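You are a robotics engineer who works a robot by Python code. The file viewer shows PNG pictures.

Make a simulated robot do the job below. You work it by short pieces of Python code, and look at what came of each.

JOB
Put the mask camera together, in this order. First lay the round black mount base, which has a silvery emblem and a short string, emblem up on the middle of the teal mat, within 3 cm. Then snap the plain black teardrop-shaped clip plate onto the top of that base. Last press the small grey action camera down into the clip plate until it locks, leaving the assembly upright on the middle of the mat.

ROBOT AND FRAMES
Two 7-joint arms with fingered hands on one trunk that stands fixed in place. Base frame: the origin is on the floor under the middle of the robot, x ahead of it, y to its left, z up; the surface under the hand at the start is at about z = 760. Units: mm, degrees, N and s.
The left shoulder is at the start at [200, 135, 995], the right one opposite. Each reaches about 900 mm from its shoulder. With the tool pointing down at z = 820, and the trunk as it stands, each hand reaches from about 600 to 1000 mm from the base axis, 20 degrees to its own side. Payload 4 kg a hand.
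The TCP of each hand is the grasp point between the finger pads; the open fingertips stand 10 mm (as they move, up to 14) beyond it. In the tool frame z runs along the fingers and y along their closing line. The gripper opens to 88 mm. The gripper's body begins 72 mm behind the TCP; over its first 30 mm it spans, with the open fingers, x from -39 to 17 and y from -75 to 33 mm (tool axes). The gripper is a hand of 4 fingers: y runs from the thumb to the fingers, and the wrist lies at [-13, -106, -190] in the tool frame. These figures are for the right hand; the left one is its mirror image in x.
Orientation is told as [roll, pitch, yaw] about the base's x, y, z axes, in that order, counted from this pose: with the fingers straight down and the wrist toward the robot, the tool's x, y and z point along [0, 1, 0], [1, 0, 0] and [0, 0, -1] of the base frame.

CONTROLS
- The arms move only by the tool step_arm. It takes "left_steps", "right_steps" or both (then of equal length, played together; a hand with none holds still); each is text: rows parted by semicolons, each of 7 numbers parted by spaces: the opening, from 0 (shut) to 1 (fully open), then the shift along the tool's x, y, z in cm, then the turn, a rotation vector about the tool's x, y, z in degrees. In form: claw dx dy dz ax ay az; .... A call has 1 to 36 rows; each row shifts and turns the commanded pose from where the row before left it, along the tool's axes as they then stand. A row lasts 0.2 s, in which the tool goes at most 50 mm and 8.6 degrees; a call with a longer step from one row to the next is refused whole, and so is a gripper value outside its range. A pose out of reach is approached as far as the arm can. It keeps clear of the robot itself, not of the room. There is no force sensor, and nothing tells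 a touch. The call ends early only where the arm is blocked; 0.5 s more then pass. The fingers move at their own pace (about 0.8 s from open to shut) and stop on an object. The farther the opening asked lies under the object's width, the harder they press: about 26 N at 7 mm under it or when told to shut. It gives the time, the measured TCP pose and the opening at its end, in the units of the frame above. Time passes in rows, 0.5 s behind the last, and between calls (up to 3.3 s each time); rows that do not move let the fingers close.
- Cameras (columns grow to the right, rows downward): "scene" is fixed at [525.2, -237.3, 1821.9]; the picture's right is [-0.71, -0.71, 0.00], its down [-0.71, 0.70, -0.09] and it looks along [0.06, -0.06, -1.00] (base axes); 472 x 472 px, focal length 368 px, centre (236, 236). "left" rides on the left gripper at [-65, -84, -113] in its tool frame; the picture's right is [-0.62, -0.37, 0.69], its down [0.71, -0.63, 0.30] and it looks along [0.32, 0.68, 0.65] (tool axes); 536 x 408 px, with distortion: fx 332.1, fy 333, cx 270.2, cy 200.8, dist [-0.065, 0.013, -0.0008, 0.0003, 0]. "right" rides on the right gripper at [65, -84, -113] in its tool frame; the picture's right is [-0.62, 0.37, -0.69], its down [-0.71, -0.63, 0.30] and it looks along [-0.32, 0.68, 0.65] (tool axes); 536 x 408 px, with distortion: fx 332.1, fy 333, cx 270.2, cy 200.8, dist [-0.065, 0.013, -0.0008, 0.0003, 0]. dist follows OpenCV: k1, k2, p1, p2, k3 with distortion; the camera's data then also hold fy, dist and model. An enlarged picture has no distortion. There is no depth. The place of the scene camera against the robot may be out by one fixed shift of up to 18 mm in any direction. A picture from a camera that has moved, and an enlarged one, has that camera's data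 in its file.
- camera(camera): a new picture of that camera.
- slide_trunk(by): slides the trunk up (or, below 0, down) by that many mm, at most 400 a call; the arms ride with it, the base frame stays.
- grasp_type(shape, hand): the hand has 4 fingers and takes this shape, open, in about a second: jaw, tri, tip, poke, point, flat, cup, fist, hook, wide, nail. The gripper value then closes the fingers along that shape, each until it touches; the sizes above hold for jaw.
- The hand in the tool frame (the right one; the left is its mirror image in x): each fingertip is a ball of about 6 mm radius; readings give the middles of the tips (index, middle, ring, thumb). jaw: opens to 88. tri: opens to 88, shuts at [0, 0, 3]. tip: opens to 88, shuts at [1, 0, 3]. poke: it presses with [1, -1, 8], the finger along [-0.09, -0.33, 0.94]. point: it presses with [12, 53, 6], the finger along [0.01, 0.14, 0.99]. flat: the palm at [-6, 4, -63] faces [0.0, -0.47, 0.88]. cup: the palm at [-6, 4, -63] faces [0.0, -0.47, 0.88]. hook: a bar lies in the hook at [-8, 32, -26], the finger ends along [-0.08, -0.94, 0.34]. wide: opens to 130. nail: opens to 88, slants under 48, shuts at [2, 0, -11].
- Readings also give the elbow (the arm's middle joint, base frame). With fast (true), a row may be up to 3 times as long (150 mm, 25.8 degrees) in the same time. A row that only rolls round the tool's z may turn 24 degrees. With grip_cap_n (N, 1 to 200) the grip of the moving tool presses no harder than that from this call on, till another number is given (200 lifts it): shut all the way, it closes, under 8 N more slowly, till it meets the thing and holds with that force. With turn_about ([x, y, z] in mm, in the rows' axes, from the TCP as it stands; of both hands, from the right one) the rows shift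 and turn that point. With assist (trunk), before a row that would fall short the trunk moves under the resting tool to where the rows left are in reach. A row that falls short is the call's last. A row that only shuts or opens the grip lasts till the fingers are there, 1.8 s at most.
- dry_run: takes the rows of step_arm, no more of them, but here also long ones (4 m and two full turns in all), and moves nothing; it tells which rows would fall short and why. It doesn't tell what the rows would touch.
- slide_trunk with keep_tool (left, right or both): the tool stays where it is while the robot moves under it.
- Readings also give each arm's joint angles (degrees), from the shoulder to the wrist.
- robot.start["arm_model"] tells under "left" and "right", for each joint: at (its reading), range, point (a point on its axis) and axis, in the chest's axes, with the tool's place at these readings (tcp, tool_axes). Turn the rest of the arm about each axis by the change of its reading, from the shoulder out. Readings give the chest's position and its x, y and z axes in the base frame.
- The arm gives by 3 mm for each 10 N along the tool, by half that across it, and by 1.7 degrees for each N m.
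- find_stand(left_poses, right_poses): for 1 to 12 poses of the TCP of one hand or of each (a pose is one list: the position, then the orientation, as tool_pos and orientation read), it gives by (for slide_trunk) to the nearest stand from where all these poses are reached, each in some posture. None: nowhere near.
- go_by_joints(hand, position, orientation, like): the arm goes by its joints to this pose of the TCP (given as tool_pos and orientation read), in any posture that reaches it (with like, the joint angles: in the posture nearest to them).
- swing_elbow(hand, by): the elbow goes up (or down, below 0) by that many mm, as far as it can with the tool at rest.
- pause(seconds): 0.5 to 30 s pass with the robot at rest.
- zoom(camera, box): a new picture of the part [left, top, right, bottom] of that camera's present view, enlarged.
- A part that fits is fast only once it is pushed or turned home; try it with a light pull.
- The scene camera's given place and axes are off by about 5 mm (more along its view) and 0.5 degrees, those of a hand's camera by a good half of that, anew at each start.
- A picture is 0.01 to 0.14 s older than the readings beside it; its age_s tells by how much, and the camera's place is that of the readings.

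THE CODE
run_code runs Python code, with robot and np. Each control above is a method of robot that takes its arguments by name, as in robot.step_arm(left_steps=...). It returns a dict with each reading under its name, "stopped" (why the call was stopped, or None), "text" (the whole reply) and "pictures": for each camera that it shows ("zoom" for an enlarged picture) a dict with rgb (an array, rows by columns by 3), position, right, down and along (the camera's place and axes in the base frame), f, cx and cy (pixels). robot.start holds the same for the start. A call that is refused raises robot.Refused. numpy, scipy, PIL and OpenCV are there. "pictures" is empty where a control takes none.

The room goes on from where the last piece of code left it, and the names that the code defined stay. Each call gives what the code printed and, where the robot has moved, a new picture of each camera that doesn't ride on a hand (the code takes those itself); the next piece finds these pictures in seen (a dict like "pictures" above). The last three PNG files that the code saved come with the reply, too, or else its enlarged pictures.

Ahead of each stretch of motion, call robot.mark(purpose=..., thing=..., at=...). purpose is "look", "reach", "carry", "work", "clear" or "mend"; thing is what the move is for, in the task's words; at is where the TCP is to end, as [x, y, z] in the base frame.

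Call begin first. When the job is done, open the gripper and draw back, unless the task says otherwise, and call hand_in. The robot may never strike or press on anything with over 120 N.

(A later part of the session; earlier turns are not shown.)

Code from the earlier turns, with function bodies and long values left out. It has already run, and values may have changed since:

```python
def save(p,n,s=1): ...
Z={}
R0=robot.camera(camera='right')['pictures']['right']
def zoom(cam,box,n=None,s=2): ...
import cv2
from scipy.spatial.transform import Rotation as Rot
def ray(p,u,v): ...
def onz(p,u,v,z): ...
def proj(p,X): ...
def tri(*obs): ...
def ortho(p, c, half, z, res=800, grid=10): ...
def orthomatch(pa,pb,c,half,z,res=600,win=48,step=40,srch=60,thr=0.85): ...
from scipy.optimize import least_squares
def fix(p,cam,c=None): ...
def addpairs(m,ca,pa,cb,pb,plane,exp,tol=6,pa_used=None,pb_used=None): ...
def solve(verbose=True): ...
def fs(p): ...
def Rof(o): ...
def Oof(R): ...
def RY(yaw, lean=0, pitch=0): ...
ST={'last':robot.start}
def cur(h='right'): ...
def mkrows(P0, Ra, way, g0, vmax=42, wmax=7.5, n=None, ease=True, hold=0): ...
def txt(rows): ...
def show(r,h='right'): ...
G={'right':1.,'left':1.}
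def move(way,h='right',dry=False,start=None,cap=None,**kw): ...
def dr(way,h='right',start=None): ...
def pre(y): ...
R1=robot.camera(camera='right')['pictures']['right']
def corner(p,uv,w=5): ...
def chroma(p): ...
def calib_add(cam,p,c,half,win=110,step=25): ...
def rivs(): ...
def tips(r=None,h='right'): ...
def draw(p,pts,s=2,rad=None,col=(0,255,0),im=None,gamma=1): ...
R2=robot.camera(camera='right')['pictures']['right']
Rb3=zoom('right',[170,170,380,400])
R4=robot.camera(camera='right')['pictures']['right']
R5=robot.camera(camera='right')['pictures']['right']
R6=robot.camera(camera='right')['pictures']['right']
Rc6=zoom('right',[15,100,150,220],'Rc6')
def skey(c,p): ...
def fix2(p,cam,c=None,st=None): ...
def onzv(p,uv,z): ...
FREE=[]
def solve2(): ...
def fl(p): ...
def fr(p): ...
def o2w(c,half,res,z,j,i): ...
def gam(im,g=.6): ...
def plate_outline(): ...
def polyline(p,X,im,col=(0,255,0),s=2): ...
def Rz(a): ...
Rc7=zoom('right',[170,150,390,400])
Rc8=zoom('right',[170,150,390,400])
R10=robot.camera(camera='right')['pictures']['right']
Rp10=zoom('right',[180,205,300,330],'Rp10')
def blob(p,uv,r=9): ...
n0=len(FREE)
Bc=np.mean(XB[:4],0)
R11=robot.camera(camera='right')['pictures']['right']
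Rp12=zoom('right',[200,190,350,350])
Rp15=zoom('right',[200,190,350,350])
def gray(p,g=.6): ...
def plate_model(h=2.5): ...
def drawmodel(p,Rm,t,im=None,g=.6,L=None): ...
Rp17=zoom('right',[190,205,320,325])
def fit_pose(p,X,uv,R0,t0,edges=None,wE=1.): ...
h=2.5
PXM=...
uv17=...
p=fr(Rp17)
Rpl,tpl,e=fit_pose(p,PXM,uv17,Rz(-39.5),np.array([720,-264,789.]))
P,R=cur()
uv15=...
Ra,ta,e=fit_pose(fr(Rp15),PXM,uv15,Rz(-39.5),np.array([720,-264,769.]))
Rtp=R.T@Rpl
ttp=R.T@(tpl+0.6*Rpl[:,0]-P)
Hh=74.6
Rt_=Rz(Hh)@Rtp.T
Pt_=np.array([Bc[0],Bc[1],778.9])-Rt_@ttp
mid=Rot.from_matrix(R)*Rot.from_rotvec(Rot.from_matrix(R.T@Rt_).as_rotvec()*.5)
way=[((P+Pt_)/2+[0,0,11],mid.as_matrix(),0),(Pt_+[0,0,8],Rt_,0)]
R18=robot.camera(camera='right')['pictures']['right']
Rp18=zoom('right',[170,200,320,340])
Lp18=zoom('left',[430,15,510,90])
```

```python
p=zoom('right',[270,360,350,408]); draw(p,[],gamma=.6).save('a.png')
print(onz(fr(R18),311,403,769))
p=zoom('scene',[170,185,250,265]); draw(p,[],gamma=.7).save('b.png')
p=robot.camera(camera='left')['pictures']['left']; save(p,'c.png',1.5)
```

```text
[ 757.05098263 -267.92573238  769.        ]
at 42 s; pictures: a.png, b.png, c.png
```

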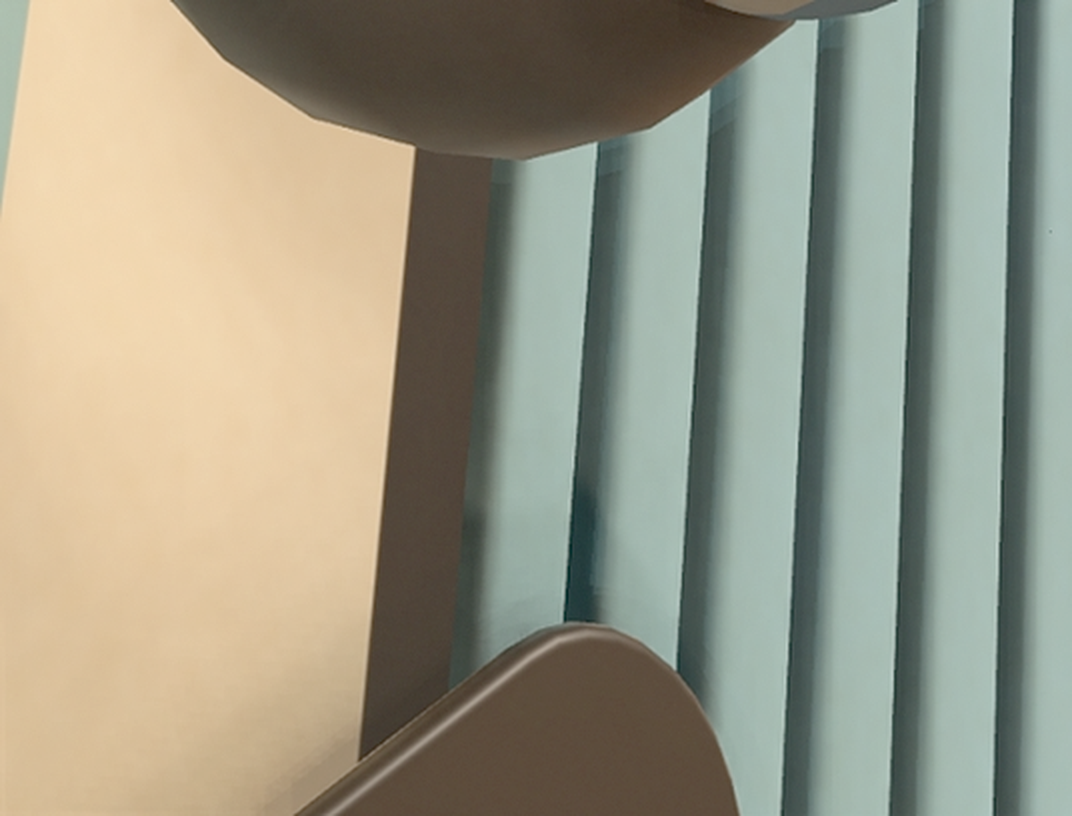

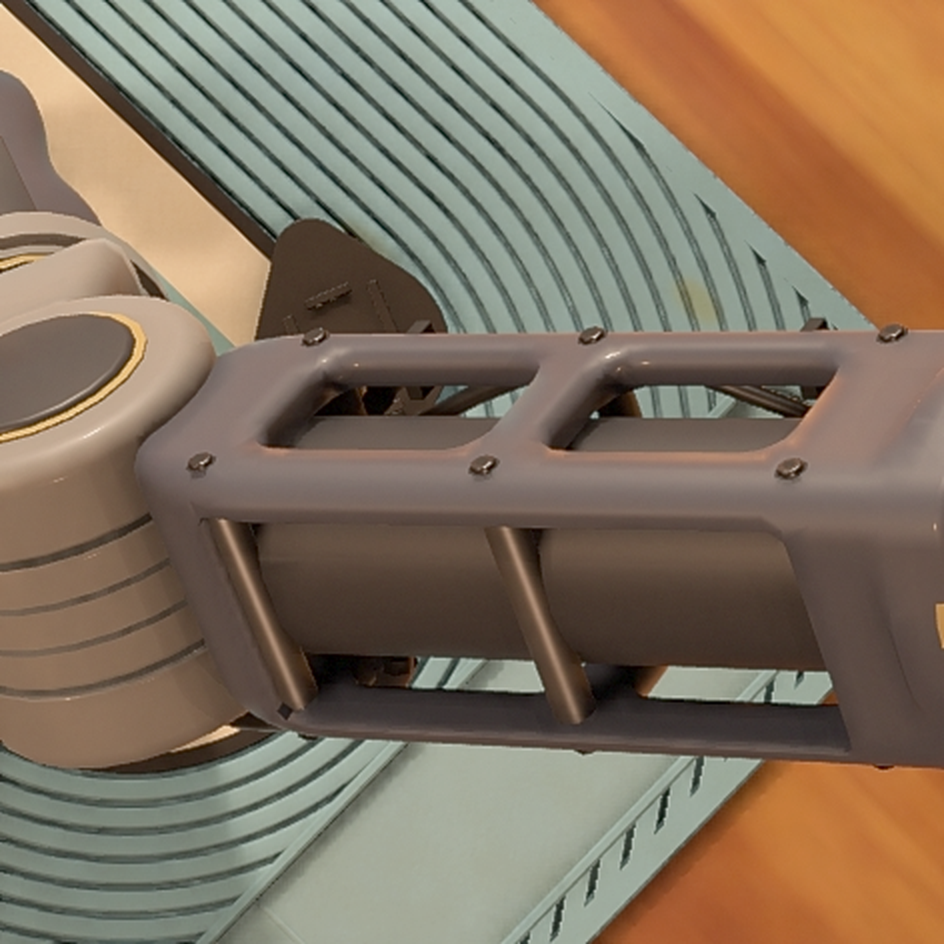

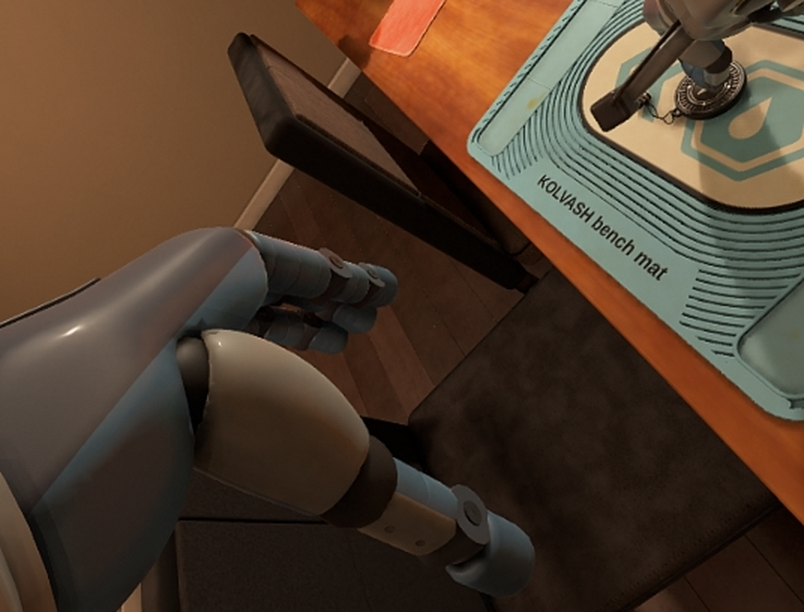

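```python
ps=fs(zoom('scene',[170,185,250,265]))
a=onz(ps,328/2,296/2,771); b=onz(ps,303/2,220/2,769); c=onz(ps,372/2,282/2,771.5); d=onz(ps,287/2,317/2,771.5)
v=d-c; hd=np.degrees(np.arctan2(v[1],v[0]))-90; Cc=(c+d)/2-14.3*Rz(hd)[:,0]; Cc[2]=769.1; print(a,b,hd,Cc)
robot.mark(purpose='mend',thing='teardrop-shaped clip plate',at=[float(Cc[0]),float(Cc[1]),764])
Rn=RY(hd-90); tm=np.array([1.2,-.8,0]); P,R=cur()
Ph=(Cc+0.8*Rz(hd)[:,0]-Rn@tm)*[1,1,0]+[0,0,777]
mid=(Rot.from_matrix(R)*Rot.from_rotvec(Rot.from_matrix(R.T@Rn).as_rotvec()*.5)).as_matrix()
r=move([((P+Ph)/2+[0,0,6],mid,.2),(Ph,Rn,.33)],wmax=8.3)
T=tips(); print(T.round(1))
Rp19=zoom('right',[190,205,320,325]); im=draw(fr(Rp19),T[[0,3]],rad=6,gamma=.5); drawmodel(fr(Rp19),Rz(hd),Cc,im).save('a.png')
Rk19=robot.camera(camera='right')['pictures']['right']; save(Rk19,'r.png',2)
```

```text
[ 738.68675909 -267.72014212  771.        ] [ 757.12526273 -276.57479975  769.        ] -21.830120053042265 [ 724.42696527 -262.04715964  769.1       ]
14 rows
t 45.6 stop None pos [724.3, -263.8, 779.0] ori [0.0, 0.1, -111.6] w 28.5 
 tips [[1.8, 20.2, -9.6], [-7.3, -3.1, -39.8], [-21.1, -4.1, -47.1], [2.0, -19.9, -11.8]] 
 q [34.9, 68.7, 56.8, 85.1, 98.9, -93.9, -27.6] elbow [498.3, -307.4, 1106.7] chest [201.7, 0.2, 994.6]
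[[ 718.5 -283.3  788.6]
 [ 718.6 -258.3  818.8]
 [ 706.2 -252.3  826.1]
 [ 733.5 -246.1  790.8]]
at 46 s; pictures: scene, a.png, r.png
```

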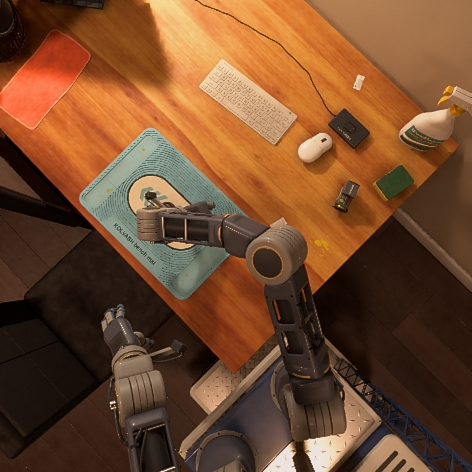

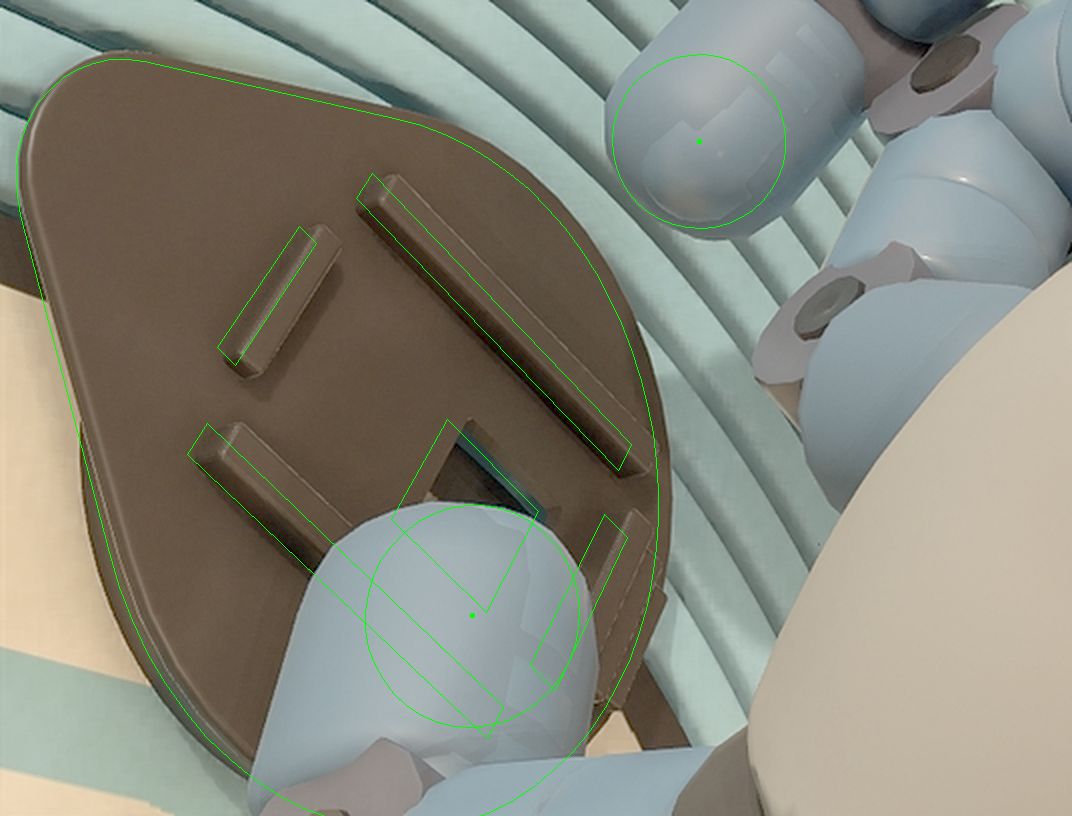

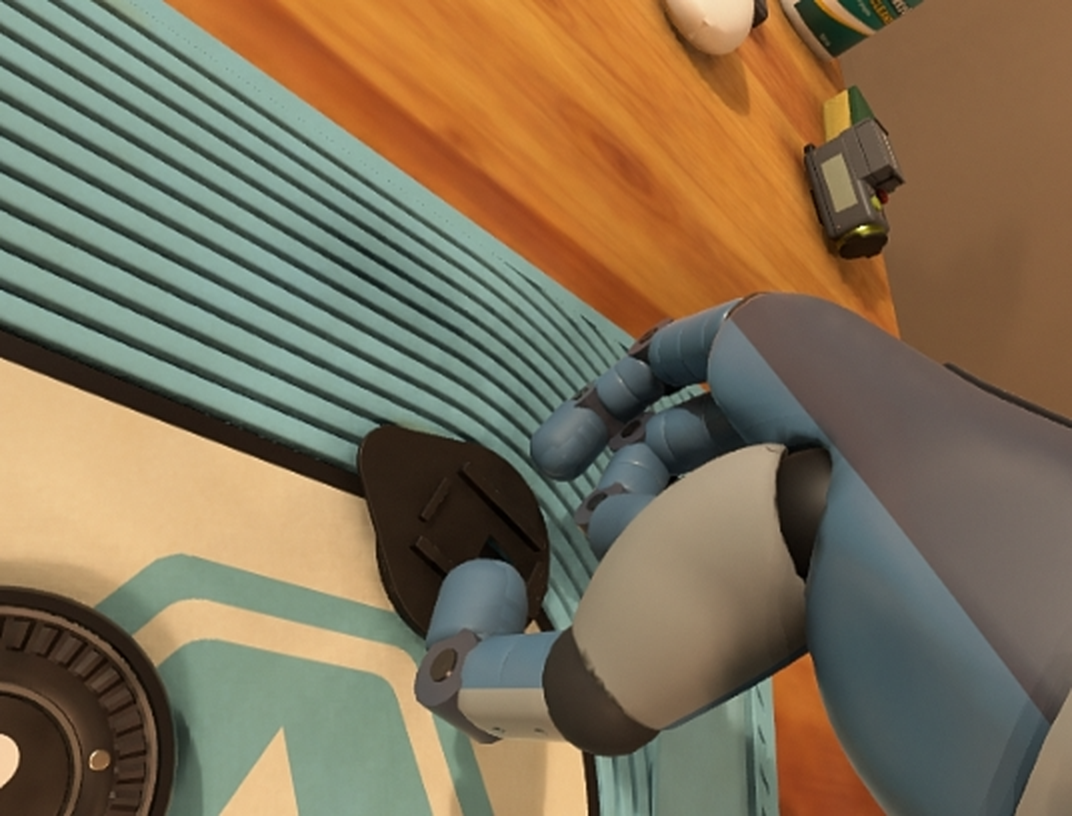

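```python
def fit_flat(p,X,uv,yaw0,t0,fixz=False):
    X=np.array(X,float); uv=np.array(uv,float)
    def res(x): return (proj(p,X@Rz(x[3]).T+np.array([x[0],x[1],t0[2] if fixz else x[2]]))-uv).ravel()
    s=least_squares(res,np.r_[t0,yaw0],loss='soft_l1'); return s.x,np.sqrt(np.mean(s.fun**2))
idx=[0,1,2,3,4,5,10,11,12,13,14]
uv19=np.array([(222,460),(239,423),(382,205),(396,175),(649,470),(470,418),(631,509),(238,354),(254,371),(323,225),(342,243)])/2
x,e=fit_flat(fr(Rp19),np.array(PXM)[idx],uv19,hd,Cc); x2,e2=fit_flat(fr(Rp19),np.array(PXM)[idx],uv19,hd,Cc,True); print(x,e,x2,e2)
P,R=cur(); print(R.T@(x[:3]-P),R.T@(np.r_[x2[:2],769.1]-P))
drawmodel(fr(Rp19),Rz(x[3]),x[:3],g=.5).save('a.png')
Rk20=zoom('right',[390,50,470,135]); draw(Rk20,[],gamma=.6).save('b.png')
```

```text
[ 723.73922545 -261.94388552  771.22484799  -20.64673108] 2.4970379579607203 [ 722.3158254  -262.8419045   770.14285409  -20.68392459] 2.790286766379996
[-1.2046763  -1.50576421  7.77779191] [-2.19753736 -0.14311229  9.90026486]
at 46 s; pictures: a.png, b.png
```

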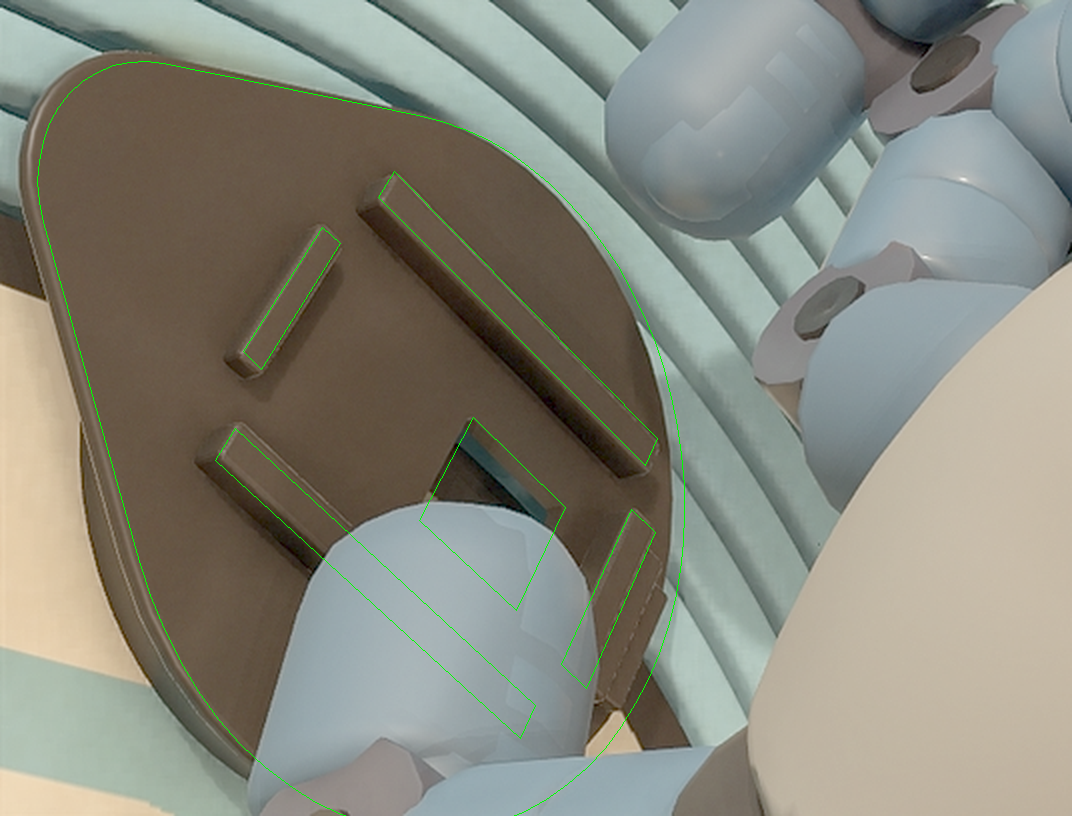

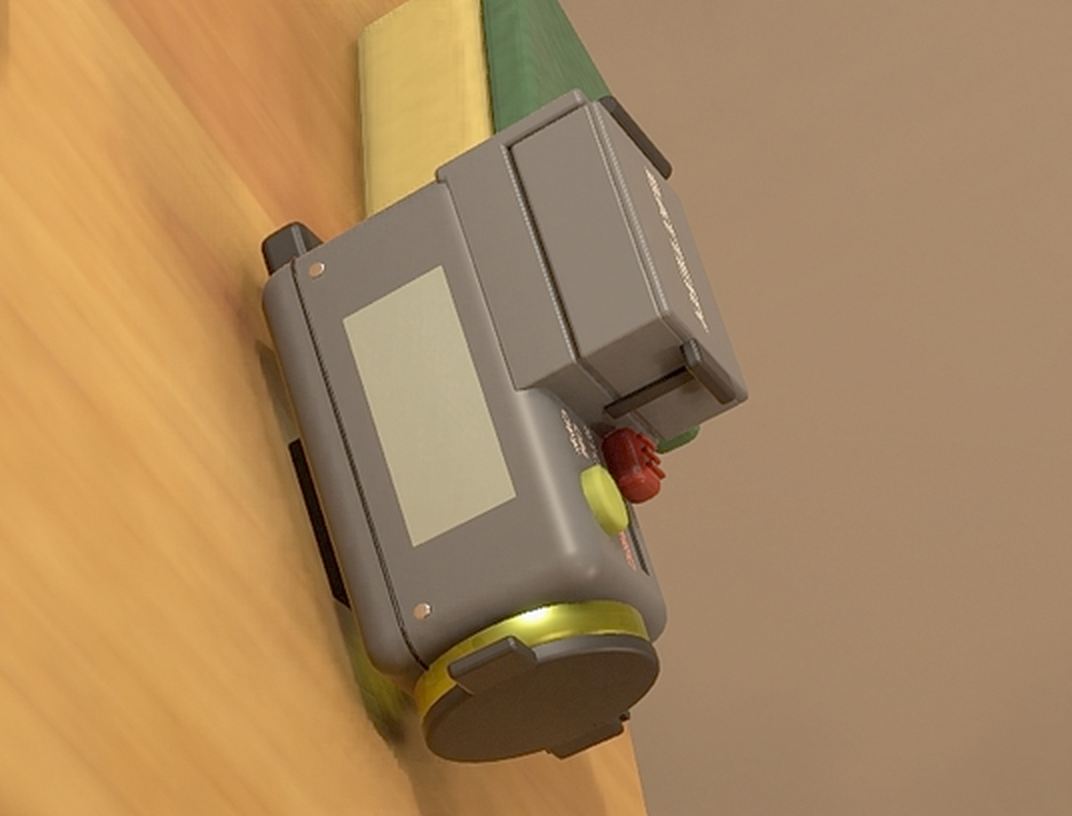

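```python
r=robot.step_arm(right_steps='0.33 -0.16 -0.02 0.7 -1.2 0 -0.7; 0.33 -0.08 -0.02 0.45 0 0 0; 0.33 0 0 0.2 0 0 0'); ST['last']=r; G['right']=.33; show(r)
T=tips(); print(T.round(1))
Rp21=zoom('right',[190,205,320,325]); im=draw(fr(Rp21),T[[0,3]],rad=6,gamma=.5); im.save('a.png')
```

```text
t 46.4 stop None pos [722.8, -261.7, 764.6] ori [0.1, -1.1, -111.0] w 28.5 
 tips [[1.8, 20.2, -9.6], [-7.3, -3.1, -39.8], [-21.1, -4.1, -47.1], [2.0, -19.9, -11.8]] 
 q [34.0, 69.7, 55.5, 85.5, 97.9, -93.5, -26.6] elbow [499.2, -300.8, 1099.6] chest [201.7, 0.2, 994.6]
[[ 717.3 -281.   774.6]
 [ 717.3 -255.5  804.3]
 [ 704.8 -249.4  811.6]
 [ 731.9 -243.6  776. ]]
at 46 s; pictures: scene, a.png
```

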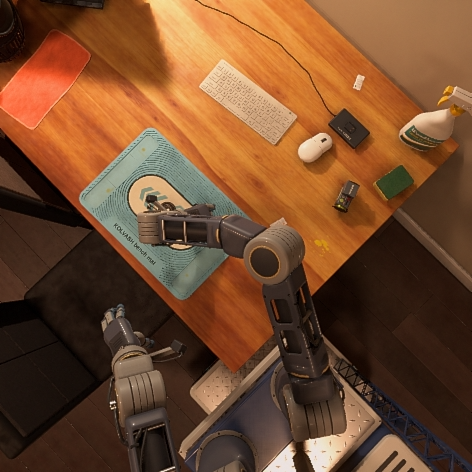

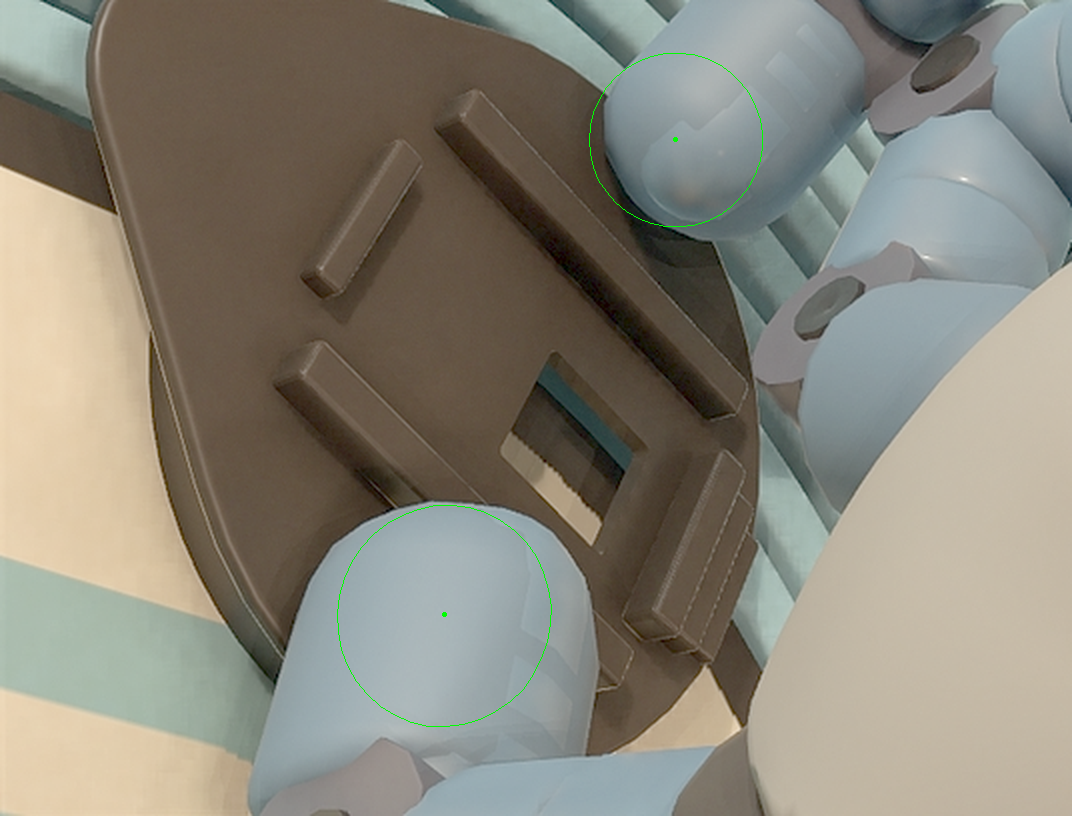

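```python
r=robot.camera(camera='right'); print([k for k in r]); show(r)
def zoom(cam,box,n=None,s=2):
    r=robot.zoom(camera=cam,box=box); p=r['pictures']['zoom']
    if 'right_tool_pos' in r: ST['last']=r
    if n: save(p,n+'.png',s); Z[n]=p
    return p
# camera in tool frame (constant), to get things relative to the hand without reading noise
def incam(p,Rm,t):
    M=np.stack([p['right'],p['down'],p['along']],1); return M.T@Rm,M.T@(t-p['position'])
if 'right_tool_pos' in r:
    ST['last']=r; P,R=cur(); q=fix(r['pictures']['right'],'right'); RCT=R.T@np.stack([q['right'],q['down'],q['along']],1); tCT=R.T@(q['position']-P); print(RCT.round(3),tCT)
uv21=np.array([(301,376),(319,342),(461,119),(476,90),(738,414),(555,352),(649,448),(601,553),(500,450),(650,610),(724,450),(316,273),(332,288),(402,140),(421,158)])/2
Ra2,ta2,e=fit_pose(fr(Rp21),PXM,uv21,Rz(-21),np.array([723,-262,769.])); print(ta2,Rot.from_matrix(Ra2).as_euler('xyz',degrees=True),e)
def intool(p,Rm,t): a,b=incam(p,Rm,t); return RCT@a,RCT@b+tCT
print(intool(fr(Rp21),Ra2,ta2)[1],intool(fr(Rp15),Ra,ta)[1],intool(fr(Rp17),Rpl,tpl)[1])
```

```text
['stopped', 'text', 'taken', 'pictures']
t None stop None pos None ori None w None 
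 tips None 
 q None elbow None chest None
[ 724.31177332 -261.43508992  769.67388483] [ -0.86154834   0.47152002 -21.45722978] 2.35933656250057
Traceback (most recent call last):
  File "code47", line 16, in <module>
    print(intool(fr(Rp21),Ra2,ta2)[1],intool(fr(Rp15),Ra,ta)[1],intool(fr(Rp17),Rpl,tpl)[1])
          ~~~~~~^^^^^^^^^^^^^^^^^^
  File "code47", line 15, in intool
    def intool(p,Rm,t): a,b=incam(p,Rm,t); return RCT@a,RCT@b+tCT
                                                  ^^^
NameError: name 'RCT' is not defined
at 46 s; pictures: none, as the robot has not moved
```

```python
Pi_=np.array(robot.start['right_tool_pos']); Ri_=Rof(robot.start['right_orientation']); q=fix(R0,'right')
RCT=Ri_.T@np.stack([q['right'],q['down'],q['along']],1); tCT=Ri_.T@(q['position']-Pi_); print(RCT.round(3),tCT)
def toolpose(p):
    q=fix(p,'right'); M=np.stack([q['right'],q['down'],q['along']],1); R=M@RCT.T; return q['position']-R@tCT,R
print(intool(fr(Rp21),Ra2,ta2)[1],intool(fr(Rp15),Ra,ta)[1],intool(fr(Rp17),Rpl,tpl)[1])
for p in (Rp15,Rp17,Rp19,Rp21): a,b=toolpose(p); print(a.round(1),Oof(b).round(1))
```

```text
[[-0.621 -0.713 -0.325]
 [ 0.372 -0.633  0.679]
 [-0.69   0.301  0.658]] [  63.40486486  -80.98249262 -112.32394415]
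[ 2.89708615 -3.41636349 -4.29314421] [ 0.4964569  -7.17734878 -4.73817942] [ 0.3024048  -7.41213876 -4.69091188]
[ 714.4 -268.4  764.1] [-0.000e+00  1.000e-01 -1.294e+02]
[ 714.7 -269.5  784. ] [  -0.2    0.  -129.2]
[ 723.  -265.7  778.6] [ 1.000e-01 -1.000e-01 -1.114e+02]
[ 720.4 -263.7  765.4] [ 1.00e-01 -1.20e+00 -1.11e+02]
at 46 s; pictures: none, as the robot has not moved
```

```python
prs=[(R0,[353.7,-420.5,975.1],[.1,0,.1]),(R1,[963.4,-238.6,813],[-37.1,.1,71.9]),(R2,[976.7,-241.4,773.8],[-36.9,.1,74.7]),(Rb3,[976.8,-244,770.3],[-36.9,0,74.7]),(R4,[796,-196.4,787.1],[-39.8,.1,40.4]),(R5,[800.1,-197.3,773.4],[-40.1,.1,39.9]),(R6,[654.1,-314.7,812.4],[0,-.1,-47.6]),(Rc7,[722.2,-267.4,774.9],[.1,-.1,-40.2]),(Rc8,[722.2,-267,774.7],[.1,-.1,-40.1]),(R10,[723.3,-267,792.4],[.1,-.1,-40.2]),(R11,[717.7,-264.4,790.4],[-.1,.2,-129.5]),(Rp12,[717.8,-267.1,763.1],[-.2,.2,-129.4]),(Rp15,[716.5,-267.3,764.3],[-.2,.2,-129.4]),(Rp17,[716.8,-266,784.4],[-.2,.1,-129.4]),(R18,[803.5,-205.8,780.9],[2.2,.7,-16.9]),(Rp19,[724.3,-263.8,779],[0,.1,-111.6]),(Rp21,[722.8,-261.7,764.6],[.1,-1.1,-111])]
o=[];rr_=[]
for p,P,O in prs:
    R=Rof(O); q=fix(p,'right'); o.append(R.T@(q['position']-P)); rr_.append(R.T@np.stack([q['right'],q['down'],q['along']],1)); print((R.T@(p['position']-P)).round(1))
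tCT=np.mean(o,0); RCT=Rot.from_matrix(np.array(rr_)).mean().as_matrix(); print(tCT)
print(intool(fr(Rp21),Ra2,ta2)[1],intool(fr(Rp15),Ra,ta)[1],intool(fr(Rp17),Rpl,tpl)[1])
```

```text
[  65.6  -86.1 -113. ]
[  65.7  -84.8 -113.9]
[  66.1  -84.9 -112.8]
[  67.1  -83.7 -114.3]
[  65.5  -85.4 -114.7]
[  67.1  -86.4 -114.7]
[  64.6  -84.2 -113.1]
[  64.5  -85.9 -113.9]
[  65.1  -84.7 -112.4]
[  64.6  -85.8 -111.2]
[  63.7  -82.1 -112.6]
[  62.9  -83.4 -114.5]
[  64.4  -84.1 -112.8]
[  65.9  -82.4 -112.5]
[  64.3  -84.6 -112.8]
[  64.6  -84.4 -112.5]
[  64.1  -83.5 -113.6]
[  62.82158607  -79.3949783  -112.60290571]
[ 2.6205702  -1.56422793 -4.59104807] [ 0.21278063 -5.32174212 -5.02662123] [ 0.0184022  -5.55612773 -4.97869231]
at 46 s; pictures: none, as the robot has not moved
```

```python
r=robot.step_arm(right_steps='0.33 0.18 -0.06 0.0 0 0 0; 0.33 0 0 0.11 0 0 0; 0 0 0 0 0 0 0; 0 0 0 0 0 0 0',grip_cap_n=6); ST['last']=r; G['right']=0.; show(r)
Rp22=zoom('right',[190,195,320,315]); draw(fr(Rp22),[],gamma=.5).save('a.png')
```

```text
t 48.3 stop None pos [724.3, -262.0, 764.8] ori [0.1, -1.1, -111.0] w 20.5 
 tips [[2.3, 16.1, -10.8], [-6.9, -2.2, -44.9], [-21.4, -5.5, -50.8], [0.8, -18.6, -10.4]] 
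 q [33.9, 69.8, 55.4, 84.9, 97.9, -93.5, -27.0] elbow [502.8, -299.8, 1097.1] chest [201.7, 0.2, 994.7]
at 48 s; pictures: scene, a.png
```

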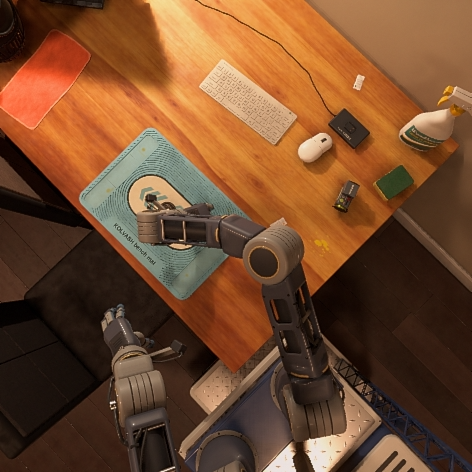

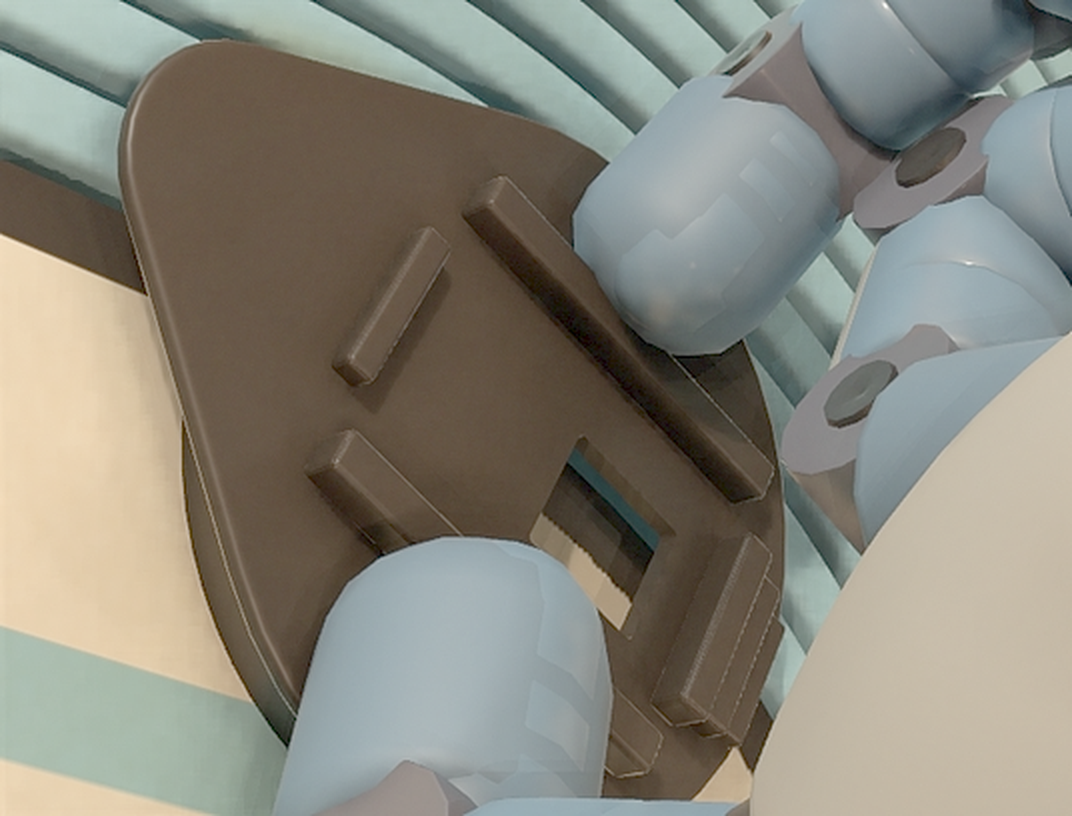

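```python
robot.mark(purpose='carry',thing='teardrop-shaped clip plate',at=[800,-203,775])
r=robot.step_arm(right_steps='0 0 0 -0.3 0 0 0; 0 0 0 -0.5 0 0 0'); ST['last']=r; show(r)
Rp23=zoom('right',[190,195,320,315]); draw(fr(Rp23),[],gamma=.5).save('a.png')
uv22=np.array([(333,464),(350,430),(489,206),(502,177),(763,497),(581,436),(675,533),(629,638),(529,536),(680,696),(750,533),(346,362),(361,378),(431,227),(449,245)])/2
def track(pa,uva,pb):
    A=cv2.GaussianBlur(gray(pa,.5),(0,0),.8);B=cv2.GaussianBlur(gray(pb,.5),(0,0),.8)
    f=lambda I:np.clip((I-cv2.GaussianBlur(I,(0,0),6))*6+128,0,255).astype(np.uint8)
    q,st,er=cv2.calcOpticalFlowPyrLK(f(A),f(B),(uva-.5).astype(np.float32)[:,None],None,winSize=(17,17),maxLevel=2); return q[:,0]+.5
uv23=track(Rp22,uv22,Rp23); print((uv23-uv22).round(1).tolist())
```

```text
t 49.2 stop None pos [723.7, -264.1, 771.2] ori [0.1, -1.1, -111.0] w 20.0 
 tips [[2.3, 16.1, -10.8], [-7.1, -2.0, -48.8], [-20.8, -4.0, -53.5], [0.8, -18.6, -10.4]] 
 q [34.1, 69.1, 55.7, 85.1, 98.3, -93.8, -27.3] elbow [501.4, -302.7, 1103.7] chest [201.7, 0.2, 994.6]
[[-13.8, 4.1], [-13.5, 4.0], [-11.0, 4.2], [-10.9, 4.5], [4.2, -0.9], [-3.0, 2.6], [-38.8, -33.7], [-34.1, -64.3], [7.0, 2.7], [1.8, -0.5], [3.2, -2.0], [-6.8, -4.0], [-8.1, -9.8], [-12.1, 5.5], [-11.7, 5.3]]
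at 49 s; pictures: scene, a.png
```

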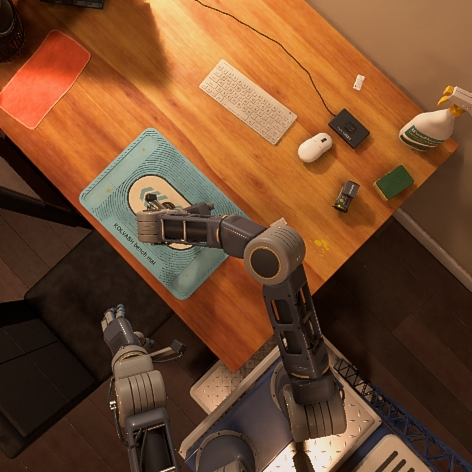

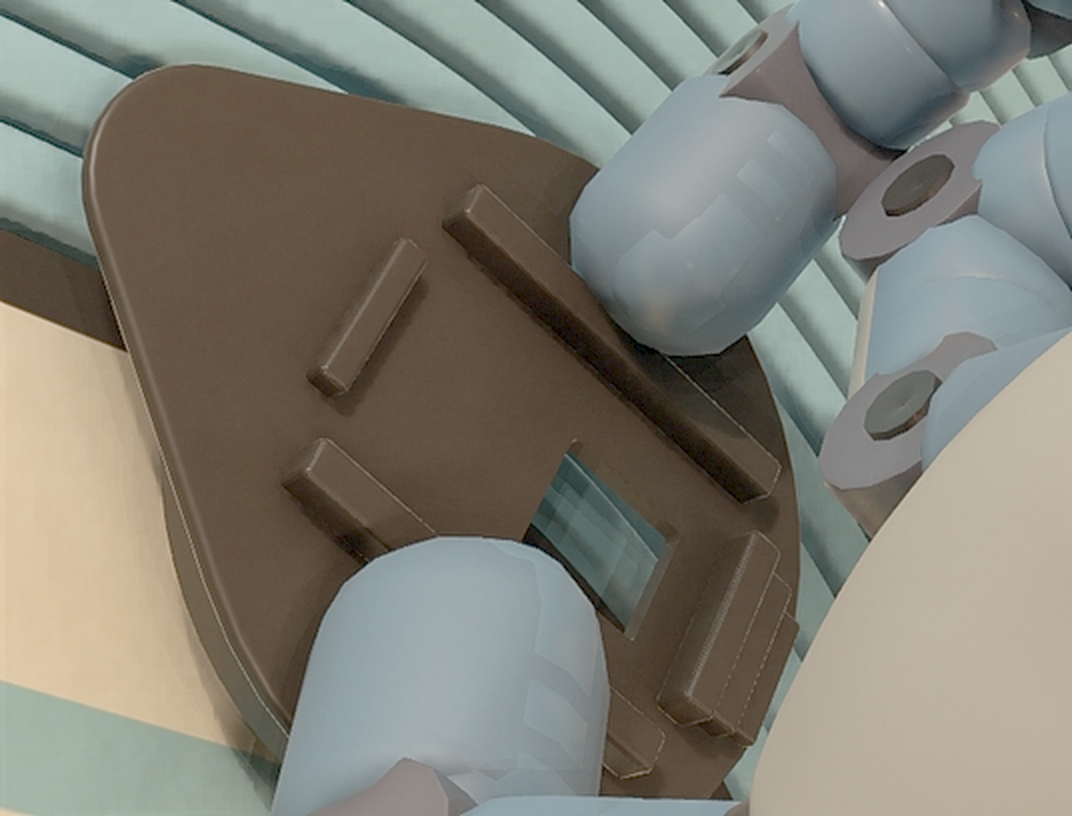

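```python
Rp24=zoom('right',[190,195,320,315]); 
uv23=np.array([(306,472),(323,438),(467,215),(481,185),(770,495),(575,441),(679,534),(630,638),(524,540),(684,695),(756,530),(320,371),(337,388),(406,238),(425,257)])/2
print((track(Rp23,uv23,Rp24)-uv23).round(1).tolist())
for p,uv in((Rp22,uv22),(Rp23,uv23)):
    a,b,e=fit_pose(fr(p),PXM,uv,Rz(-21),np.array([723,-262,772.])); print(b,Rot.from_matrix(a).as_euler('xyz',degrees=True),e,intool(fr(p),a,b)[1])
Rtp,ttp=intool(fr(Rp23),a,b)
```

```text
[[-0.0, 0.0], [0.0, -0.0], [0.0, 0.0], [-0.1, -0.0], [-0.0, 0.0], [-0.0, 0.0], [-0.0, -0.0], [-0.0, -0.0], [0.0, -0.0], [-0.0, 0.0], [-0.0, 0.0], [-0.0, -0.0], [0.0, 0.0], [0.0, 0.0], [0.0, 0.1]]
[ 723.77812984 -260.73549897  770.13740553] [ -0.3875221    0.20506688 -21.18907892] 2.4790297861154964 [ 0.37282702 -1.22317417 -4.96308866]
[ 723.8174794  -262.1516447   775.29931727] [ -1.16899812   6.16974167 -21.51369746] 2.466613142764334 [ 0.13031172 -1.17805804 -3.94811021]
at 49 s; pictures: 162_zoom.png
```

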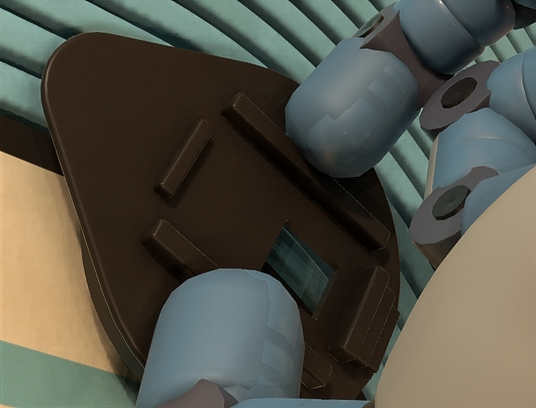

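```python
ttp_c=ttp+0.6*Rtp[:,0]
Rt_=Rz(Hh)@Rtp.T; print(Oof(Rt_))
Pt_=np.array([Bc[0],Bc[1],778.9])-Rt_@ttp_c; print(Pt_)
P,R=toolpose(Rp24); print(P)
def sl(Ra,Rb,f): return (Rot.from_matrix(Ra)*Rot.from_rotvec(Rot.from_matrix(Ra.T@Rb).as_rotvec()*f)).as_matrix()
m1=P+(Pt_-P)*.25; m1[2]=779; m2=P+(Pt_-P)*.6; m2[2]=783
r=move([(m1,sl(R,Rt_,.3),0),(m2,sl(R,Rt_,.68),0),(Pt_+[0,0,6.5],Rt_,0)],start=(P,R),wmax=7.5)
Rp25=zoom('right',[170,195,320,335]); draw(Rp25,[],gamma=.5).save('a.png')
Lp25=zoom('left',[430,15,510,90]); draw(Lp25,[],gamma=.6).save('b.png')
```

```text
[  6.20002312   0.01844241 -15.10561026]
[ 801.20762504 -203.42587583  774.96052998]
[ 723.24584223 -263.27570051  771.37476563]
15 rows
t 52.5 stop None pos [802.4, -202.4, 782.2] ori [6.3, 0.1, -15.3] w 19.8 
 tips [[2.3, 16.1, -10.8], [-7.1, -2.0, -48.8], [-21.4, -3.3, -55.6], [0.8, -18.6, -10.4]] 
 q [47.5, 66.6, 60.8, 99.8, 68.3, -40.6, -93.6] elbow [451.1, -361.3, 1119.3] chest [201.7, 0.1, 994.5]
at 53 s; pictures: scene, a.png, b.png
```

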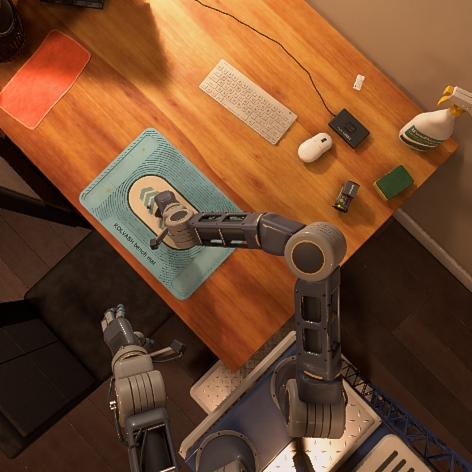

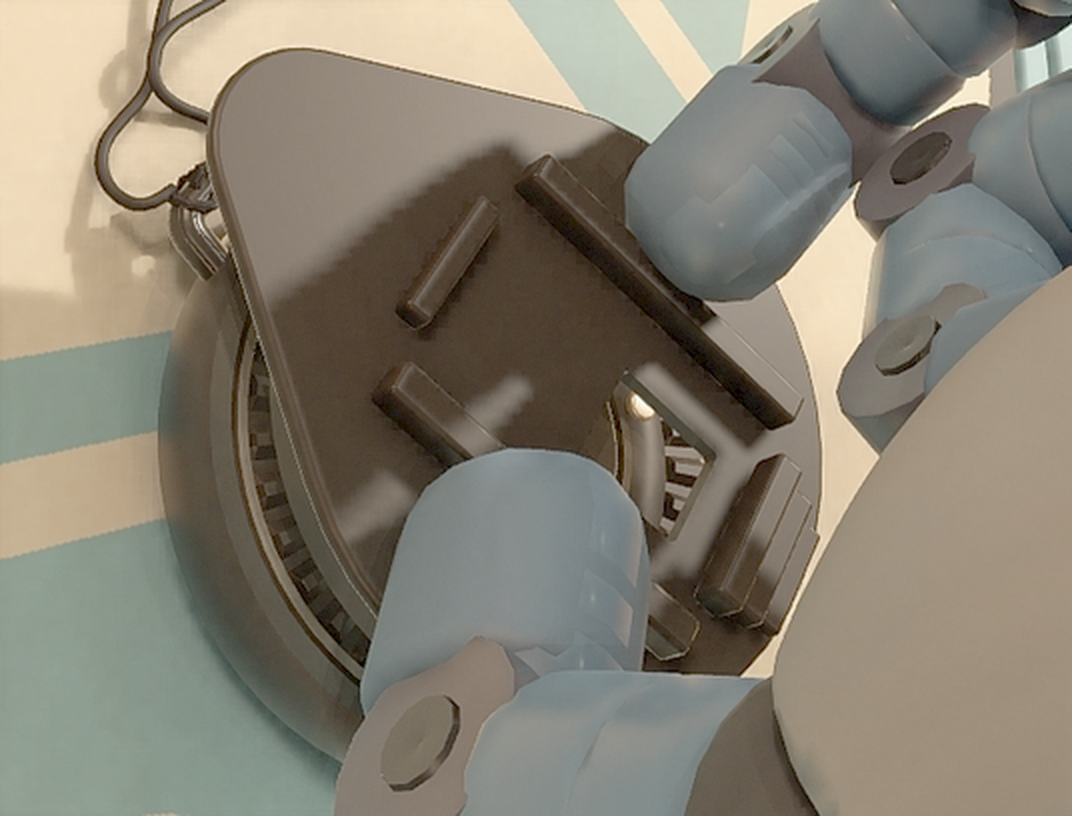

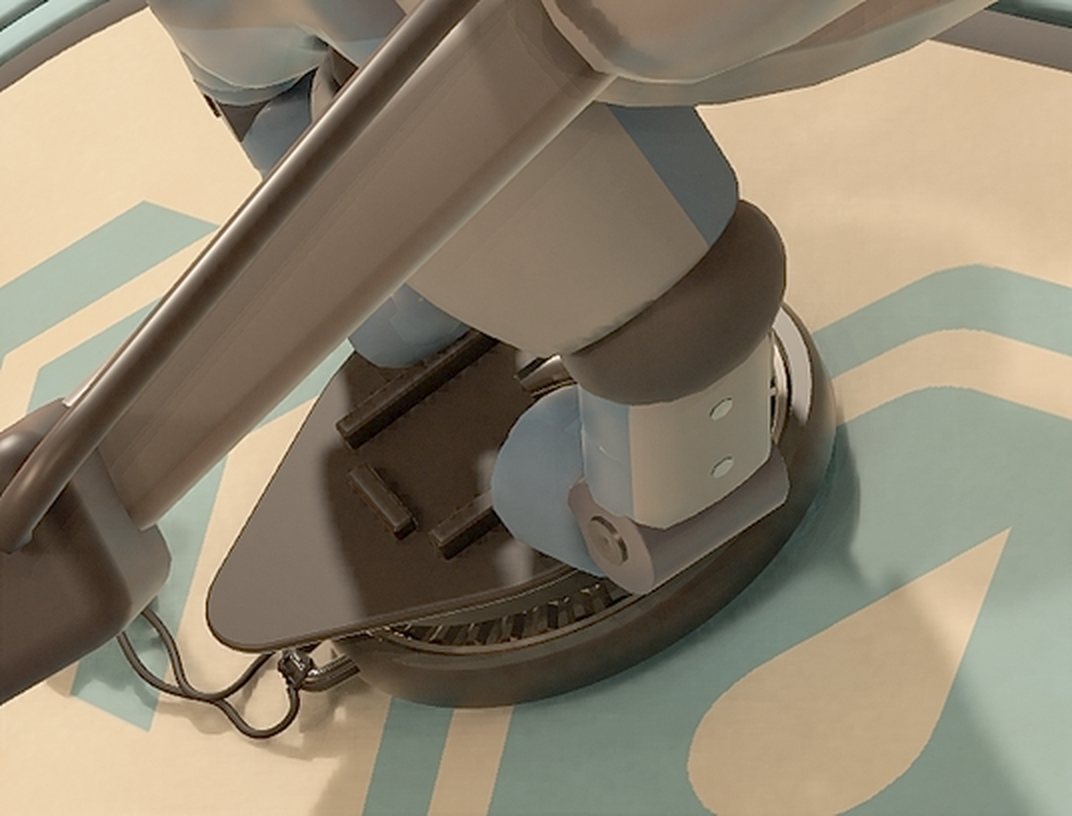

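```python
R25=robot.camera(camera='right')['pictures']['right']
print(calib_add('right',R25,(865,-195),50,win=80,step=15),calib_add('right',R25,(745,-190),45,win=80,step=15))
print(calib_add('right',R18,(865,-195),50,win=80,step=15),calib_add('right',R18,(745,-190),45,win=80,step=15))
FREE[n0+2]+=[('right',Rp18,*blob(Rp18,(296/2,451/2),11)),('left',Lp18,515/2,593/2)]
FREE[n0+3]+=[('right',Rp18,*blob(Rp18,(446/2,220/2),11)),('left',Lp18,412/2,475/2)]
FREE[n0+1]+=[('left',Lp18,695/2,466/2)]
FREE[n0+4]+=[('right',Rp18,390/2,338/2),('left',Lp18,472/2,524/2)]
FREE[n0]+=[('right',Rp25,641/2,404/2)]
solve2()
XB=[]
for f in FREE[n0:]: x,e=tri(*[(fix2(p,c),u,v) for c,p,u,v in f]); XB.append(x); print(x.round(2),np.round(e,2))
Bc=np.mean(XB[:4],0); print(Bc)
def circ(c,r,z): th=np.linspace(0,2*np.pi,90); return np.c_[c[0]+r*np.cos(th),c[1]+r*np.sin(th),np.full(90,z)]
def fit_multi(obs,R0,t0):
    def res(x):
        Rm=Rot.from_rotvec(np.radians(x[3:])).as_matrix()@R0; r=[]
        for p,X,uv in obs:
            W=np.array(X,float)@Rm.T+t0+x[:3]; r+=list(((proj(p,W)-uv)*np.linalg.norm(W[0]-p['position'])/p['f']/.2).ravel())
        return np.array(r)
    s=least_squares(res,np.zeros(6),loss='soft_l1'); x=s.x
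    return Rot.from_rotvec(np.radians(x[3:])).as_matrix()@R0,t0+x[:3],np.sqrt(np.mean(s.fun**2))*.2
PXM=np.array(PXM,float)
i25=[0,1,2,3,4,5,6,7,9,10,11,12,13,14]
uv25=np.array([(394,392),(409,362),(536,180),(548,155),(796,418),(631,364),(718,448),(672,539),(718,588),(781,454),(408,307),(422,321),(484,198),(499,213)])/2
iL=[0,1,2,3,11,13]
uvL=np.array([(442,545),(429,532),(347,435),(337,424),(397,527),(349,471)])/2
Rq,tq,e=fit_multi([(fr(Rp25),PXM[i25],uv25),(fl(Lp25),PXM[iL],uvL)],Rz(Hh),Bc+[0,0,11]); print(tq,Rot.from_matrix(Rq).as_euler('xyz',degrees=True),e,intool(fr(Rp25),Rq,tq)[1])
LM=plate_model(); LM[0]=LM[0]+[.7,0,0]
for p,n in((fr(Rp25),'a'),(fl(Lp25),'b')):
    im=drawmodel(p,Rq,tq,g=.5,L=LM); polyline(p,circ(Bc,23,774.4),im,(255,0,0)); polyline(p,circ(Bc,25.5,774.4),im,(255,0,0)); im.save(n+'.png')
```

```text
138 [-0.98  1.91] [0.48 0.17]
28 [-0.43  0.77] [0.28 0.66]
20 20
150 [-1.3  -0.67] [0.5 0.2]
29 [0.01 0.21] [0.2  0.75]
20 14
left [ 516.9  -51.7 1141.5] [ 0.01 -0.05 -0.09 -0.02  0.02  0.03]
left [ 516.9  -51.5 1141.6] [ 0.07 -0.15  0.05 -0.03 -0.02 -0.01]
left [ 516.9  -51.5 1141.7] [-0.01  0.02 -0.05  0.01  0.01 -0.01]
left [ 516.9  -51.5 1141.9] [ 0.   -0.07  0.11 -0.03 -0.02 -0.01]
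right [ 267.5 -355.2 1088.2] [-0.02  0.13 -0.18 -0.02 -0.17 -0.05]
right [ 644.9 -208.8  925.4] [-0.62  0.31 -0.79  0.01  0.01 -0.03]
right [ 650.8 -157.5  833.4] [-0.21 -0.07 -0.61  0.03  0.05  0.01]
right [ 653.6 -156.6  818.1] [ 0.58 -0.18  0.02  0.03  0.02  0.  ]
right [ 699.2 -162.3  903.6] [ 0.   -0.74  1.08 -0.06  0.04  0.25]
right [ 733.  -129.2  901.1] [ 0.23 -1.1   0.37 -0.04  0.15 -0.55]
right [ 741.3 -124.3  897.1] [-0.34  0.91  1.07  0.11  0.1   0.17]
right [ 822.  -281.5  864.4] [ 0.14  1.01 -1.53 -0.07  0.05 -0.07]
right [ 838.  -291.4  824.4] [ 0.09 -0.04  0.39 -0.   -0.    0.  ]
{'scene': array([-16.87,  -2.18,  -8.81,   0.04,  -0.02,  -0.37]), 'left': array([ 0.79, -1.52, -0.27,  0.13,  0.12, -0.13]), 'right': array([ 2.98, -2.18,  4.32, -0.24, -0.38, -0.13])} {'mat': np.float64(764.2226394516276), 'table': np.float64(759.5371363916196)} rms 0.59530742200268 sd [4.14 4.97 2.01 0.27 0.21 0.1  1.41 1.18 1.43 0.14 0.15 0.16 1.08 0.56
 1.04 0.12 0.12 0.12 1.3  1.51]
[ 808.9  -215.59  772.44] [0.1  0.21 0.13 0.23]
[ 785.85 -208.58  773.09] [0.04 0.15 0.11]
[ 792.15 -189.41  772.24] [0.34 0.73 0.52 0.1 ]
[ 814.58 -196.38  773.1 ] [0.12 0.22 0.14 0.14 0.01]
[ 802.57 -193.82  773.73] [0.03 0.04 0.05 0.06]
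[ 800.37040152 -202.48838843  772.71827078]
[ 800.30827939 -202.67390886  785.21872902] [-6.42862818e-03  2.38887151e+00  7.26408663e+01] 0.29191711584109453 [ 0.0261916  -0.33036117 -3.10197845]
at 53 s; pictures: a.png, b.png
```

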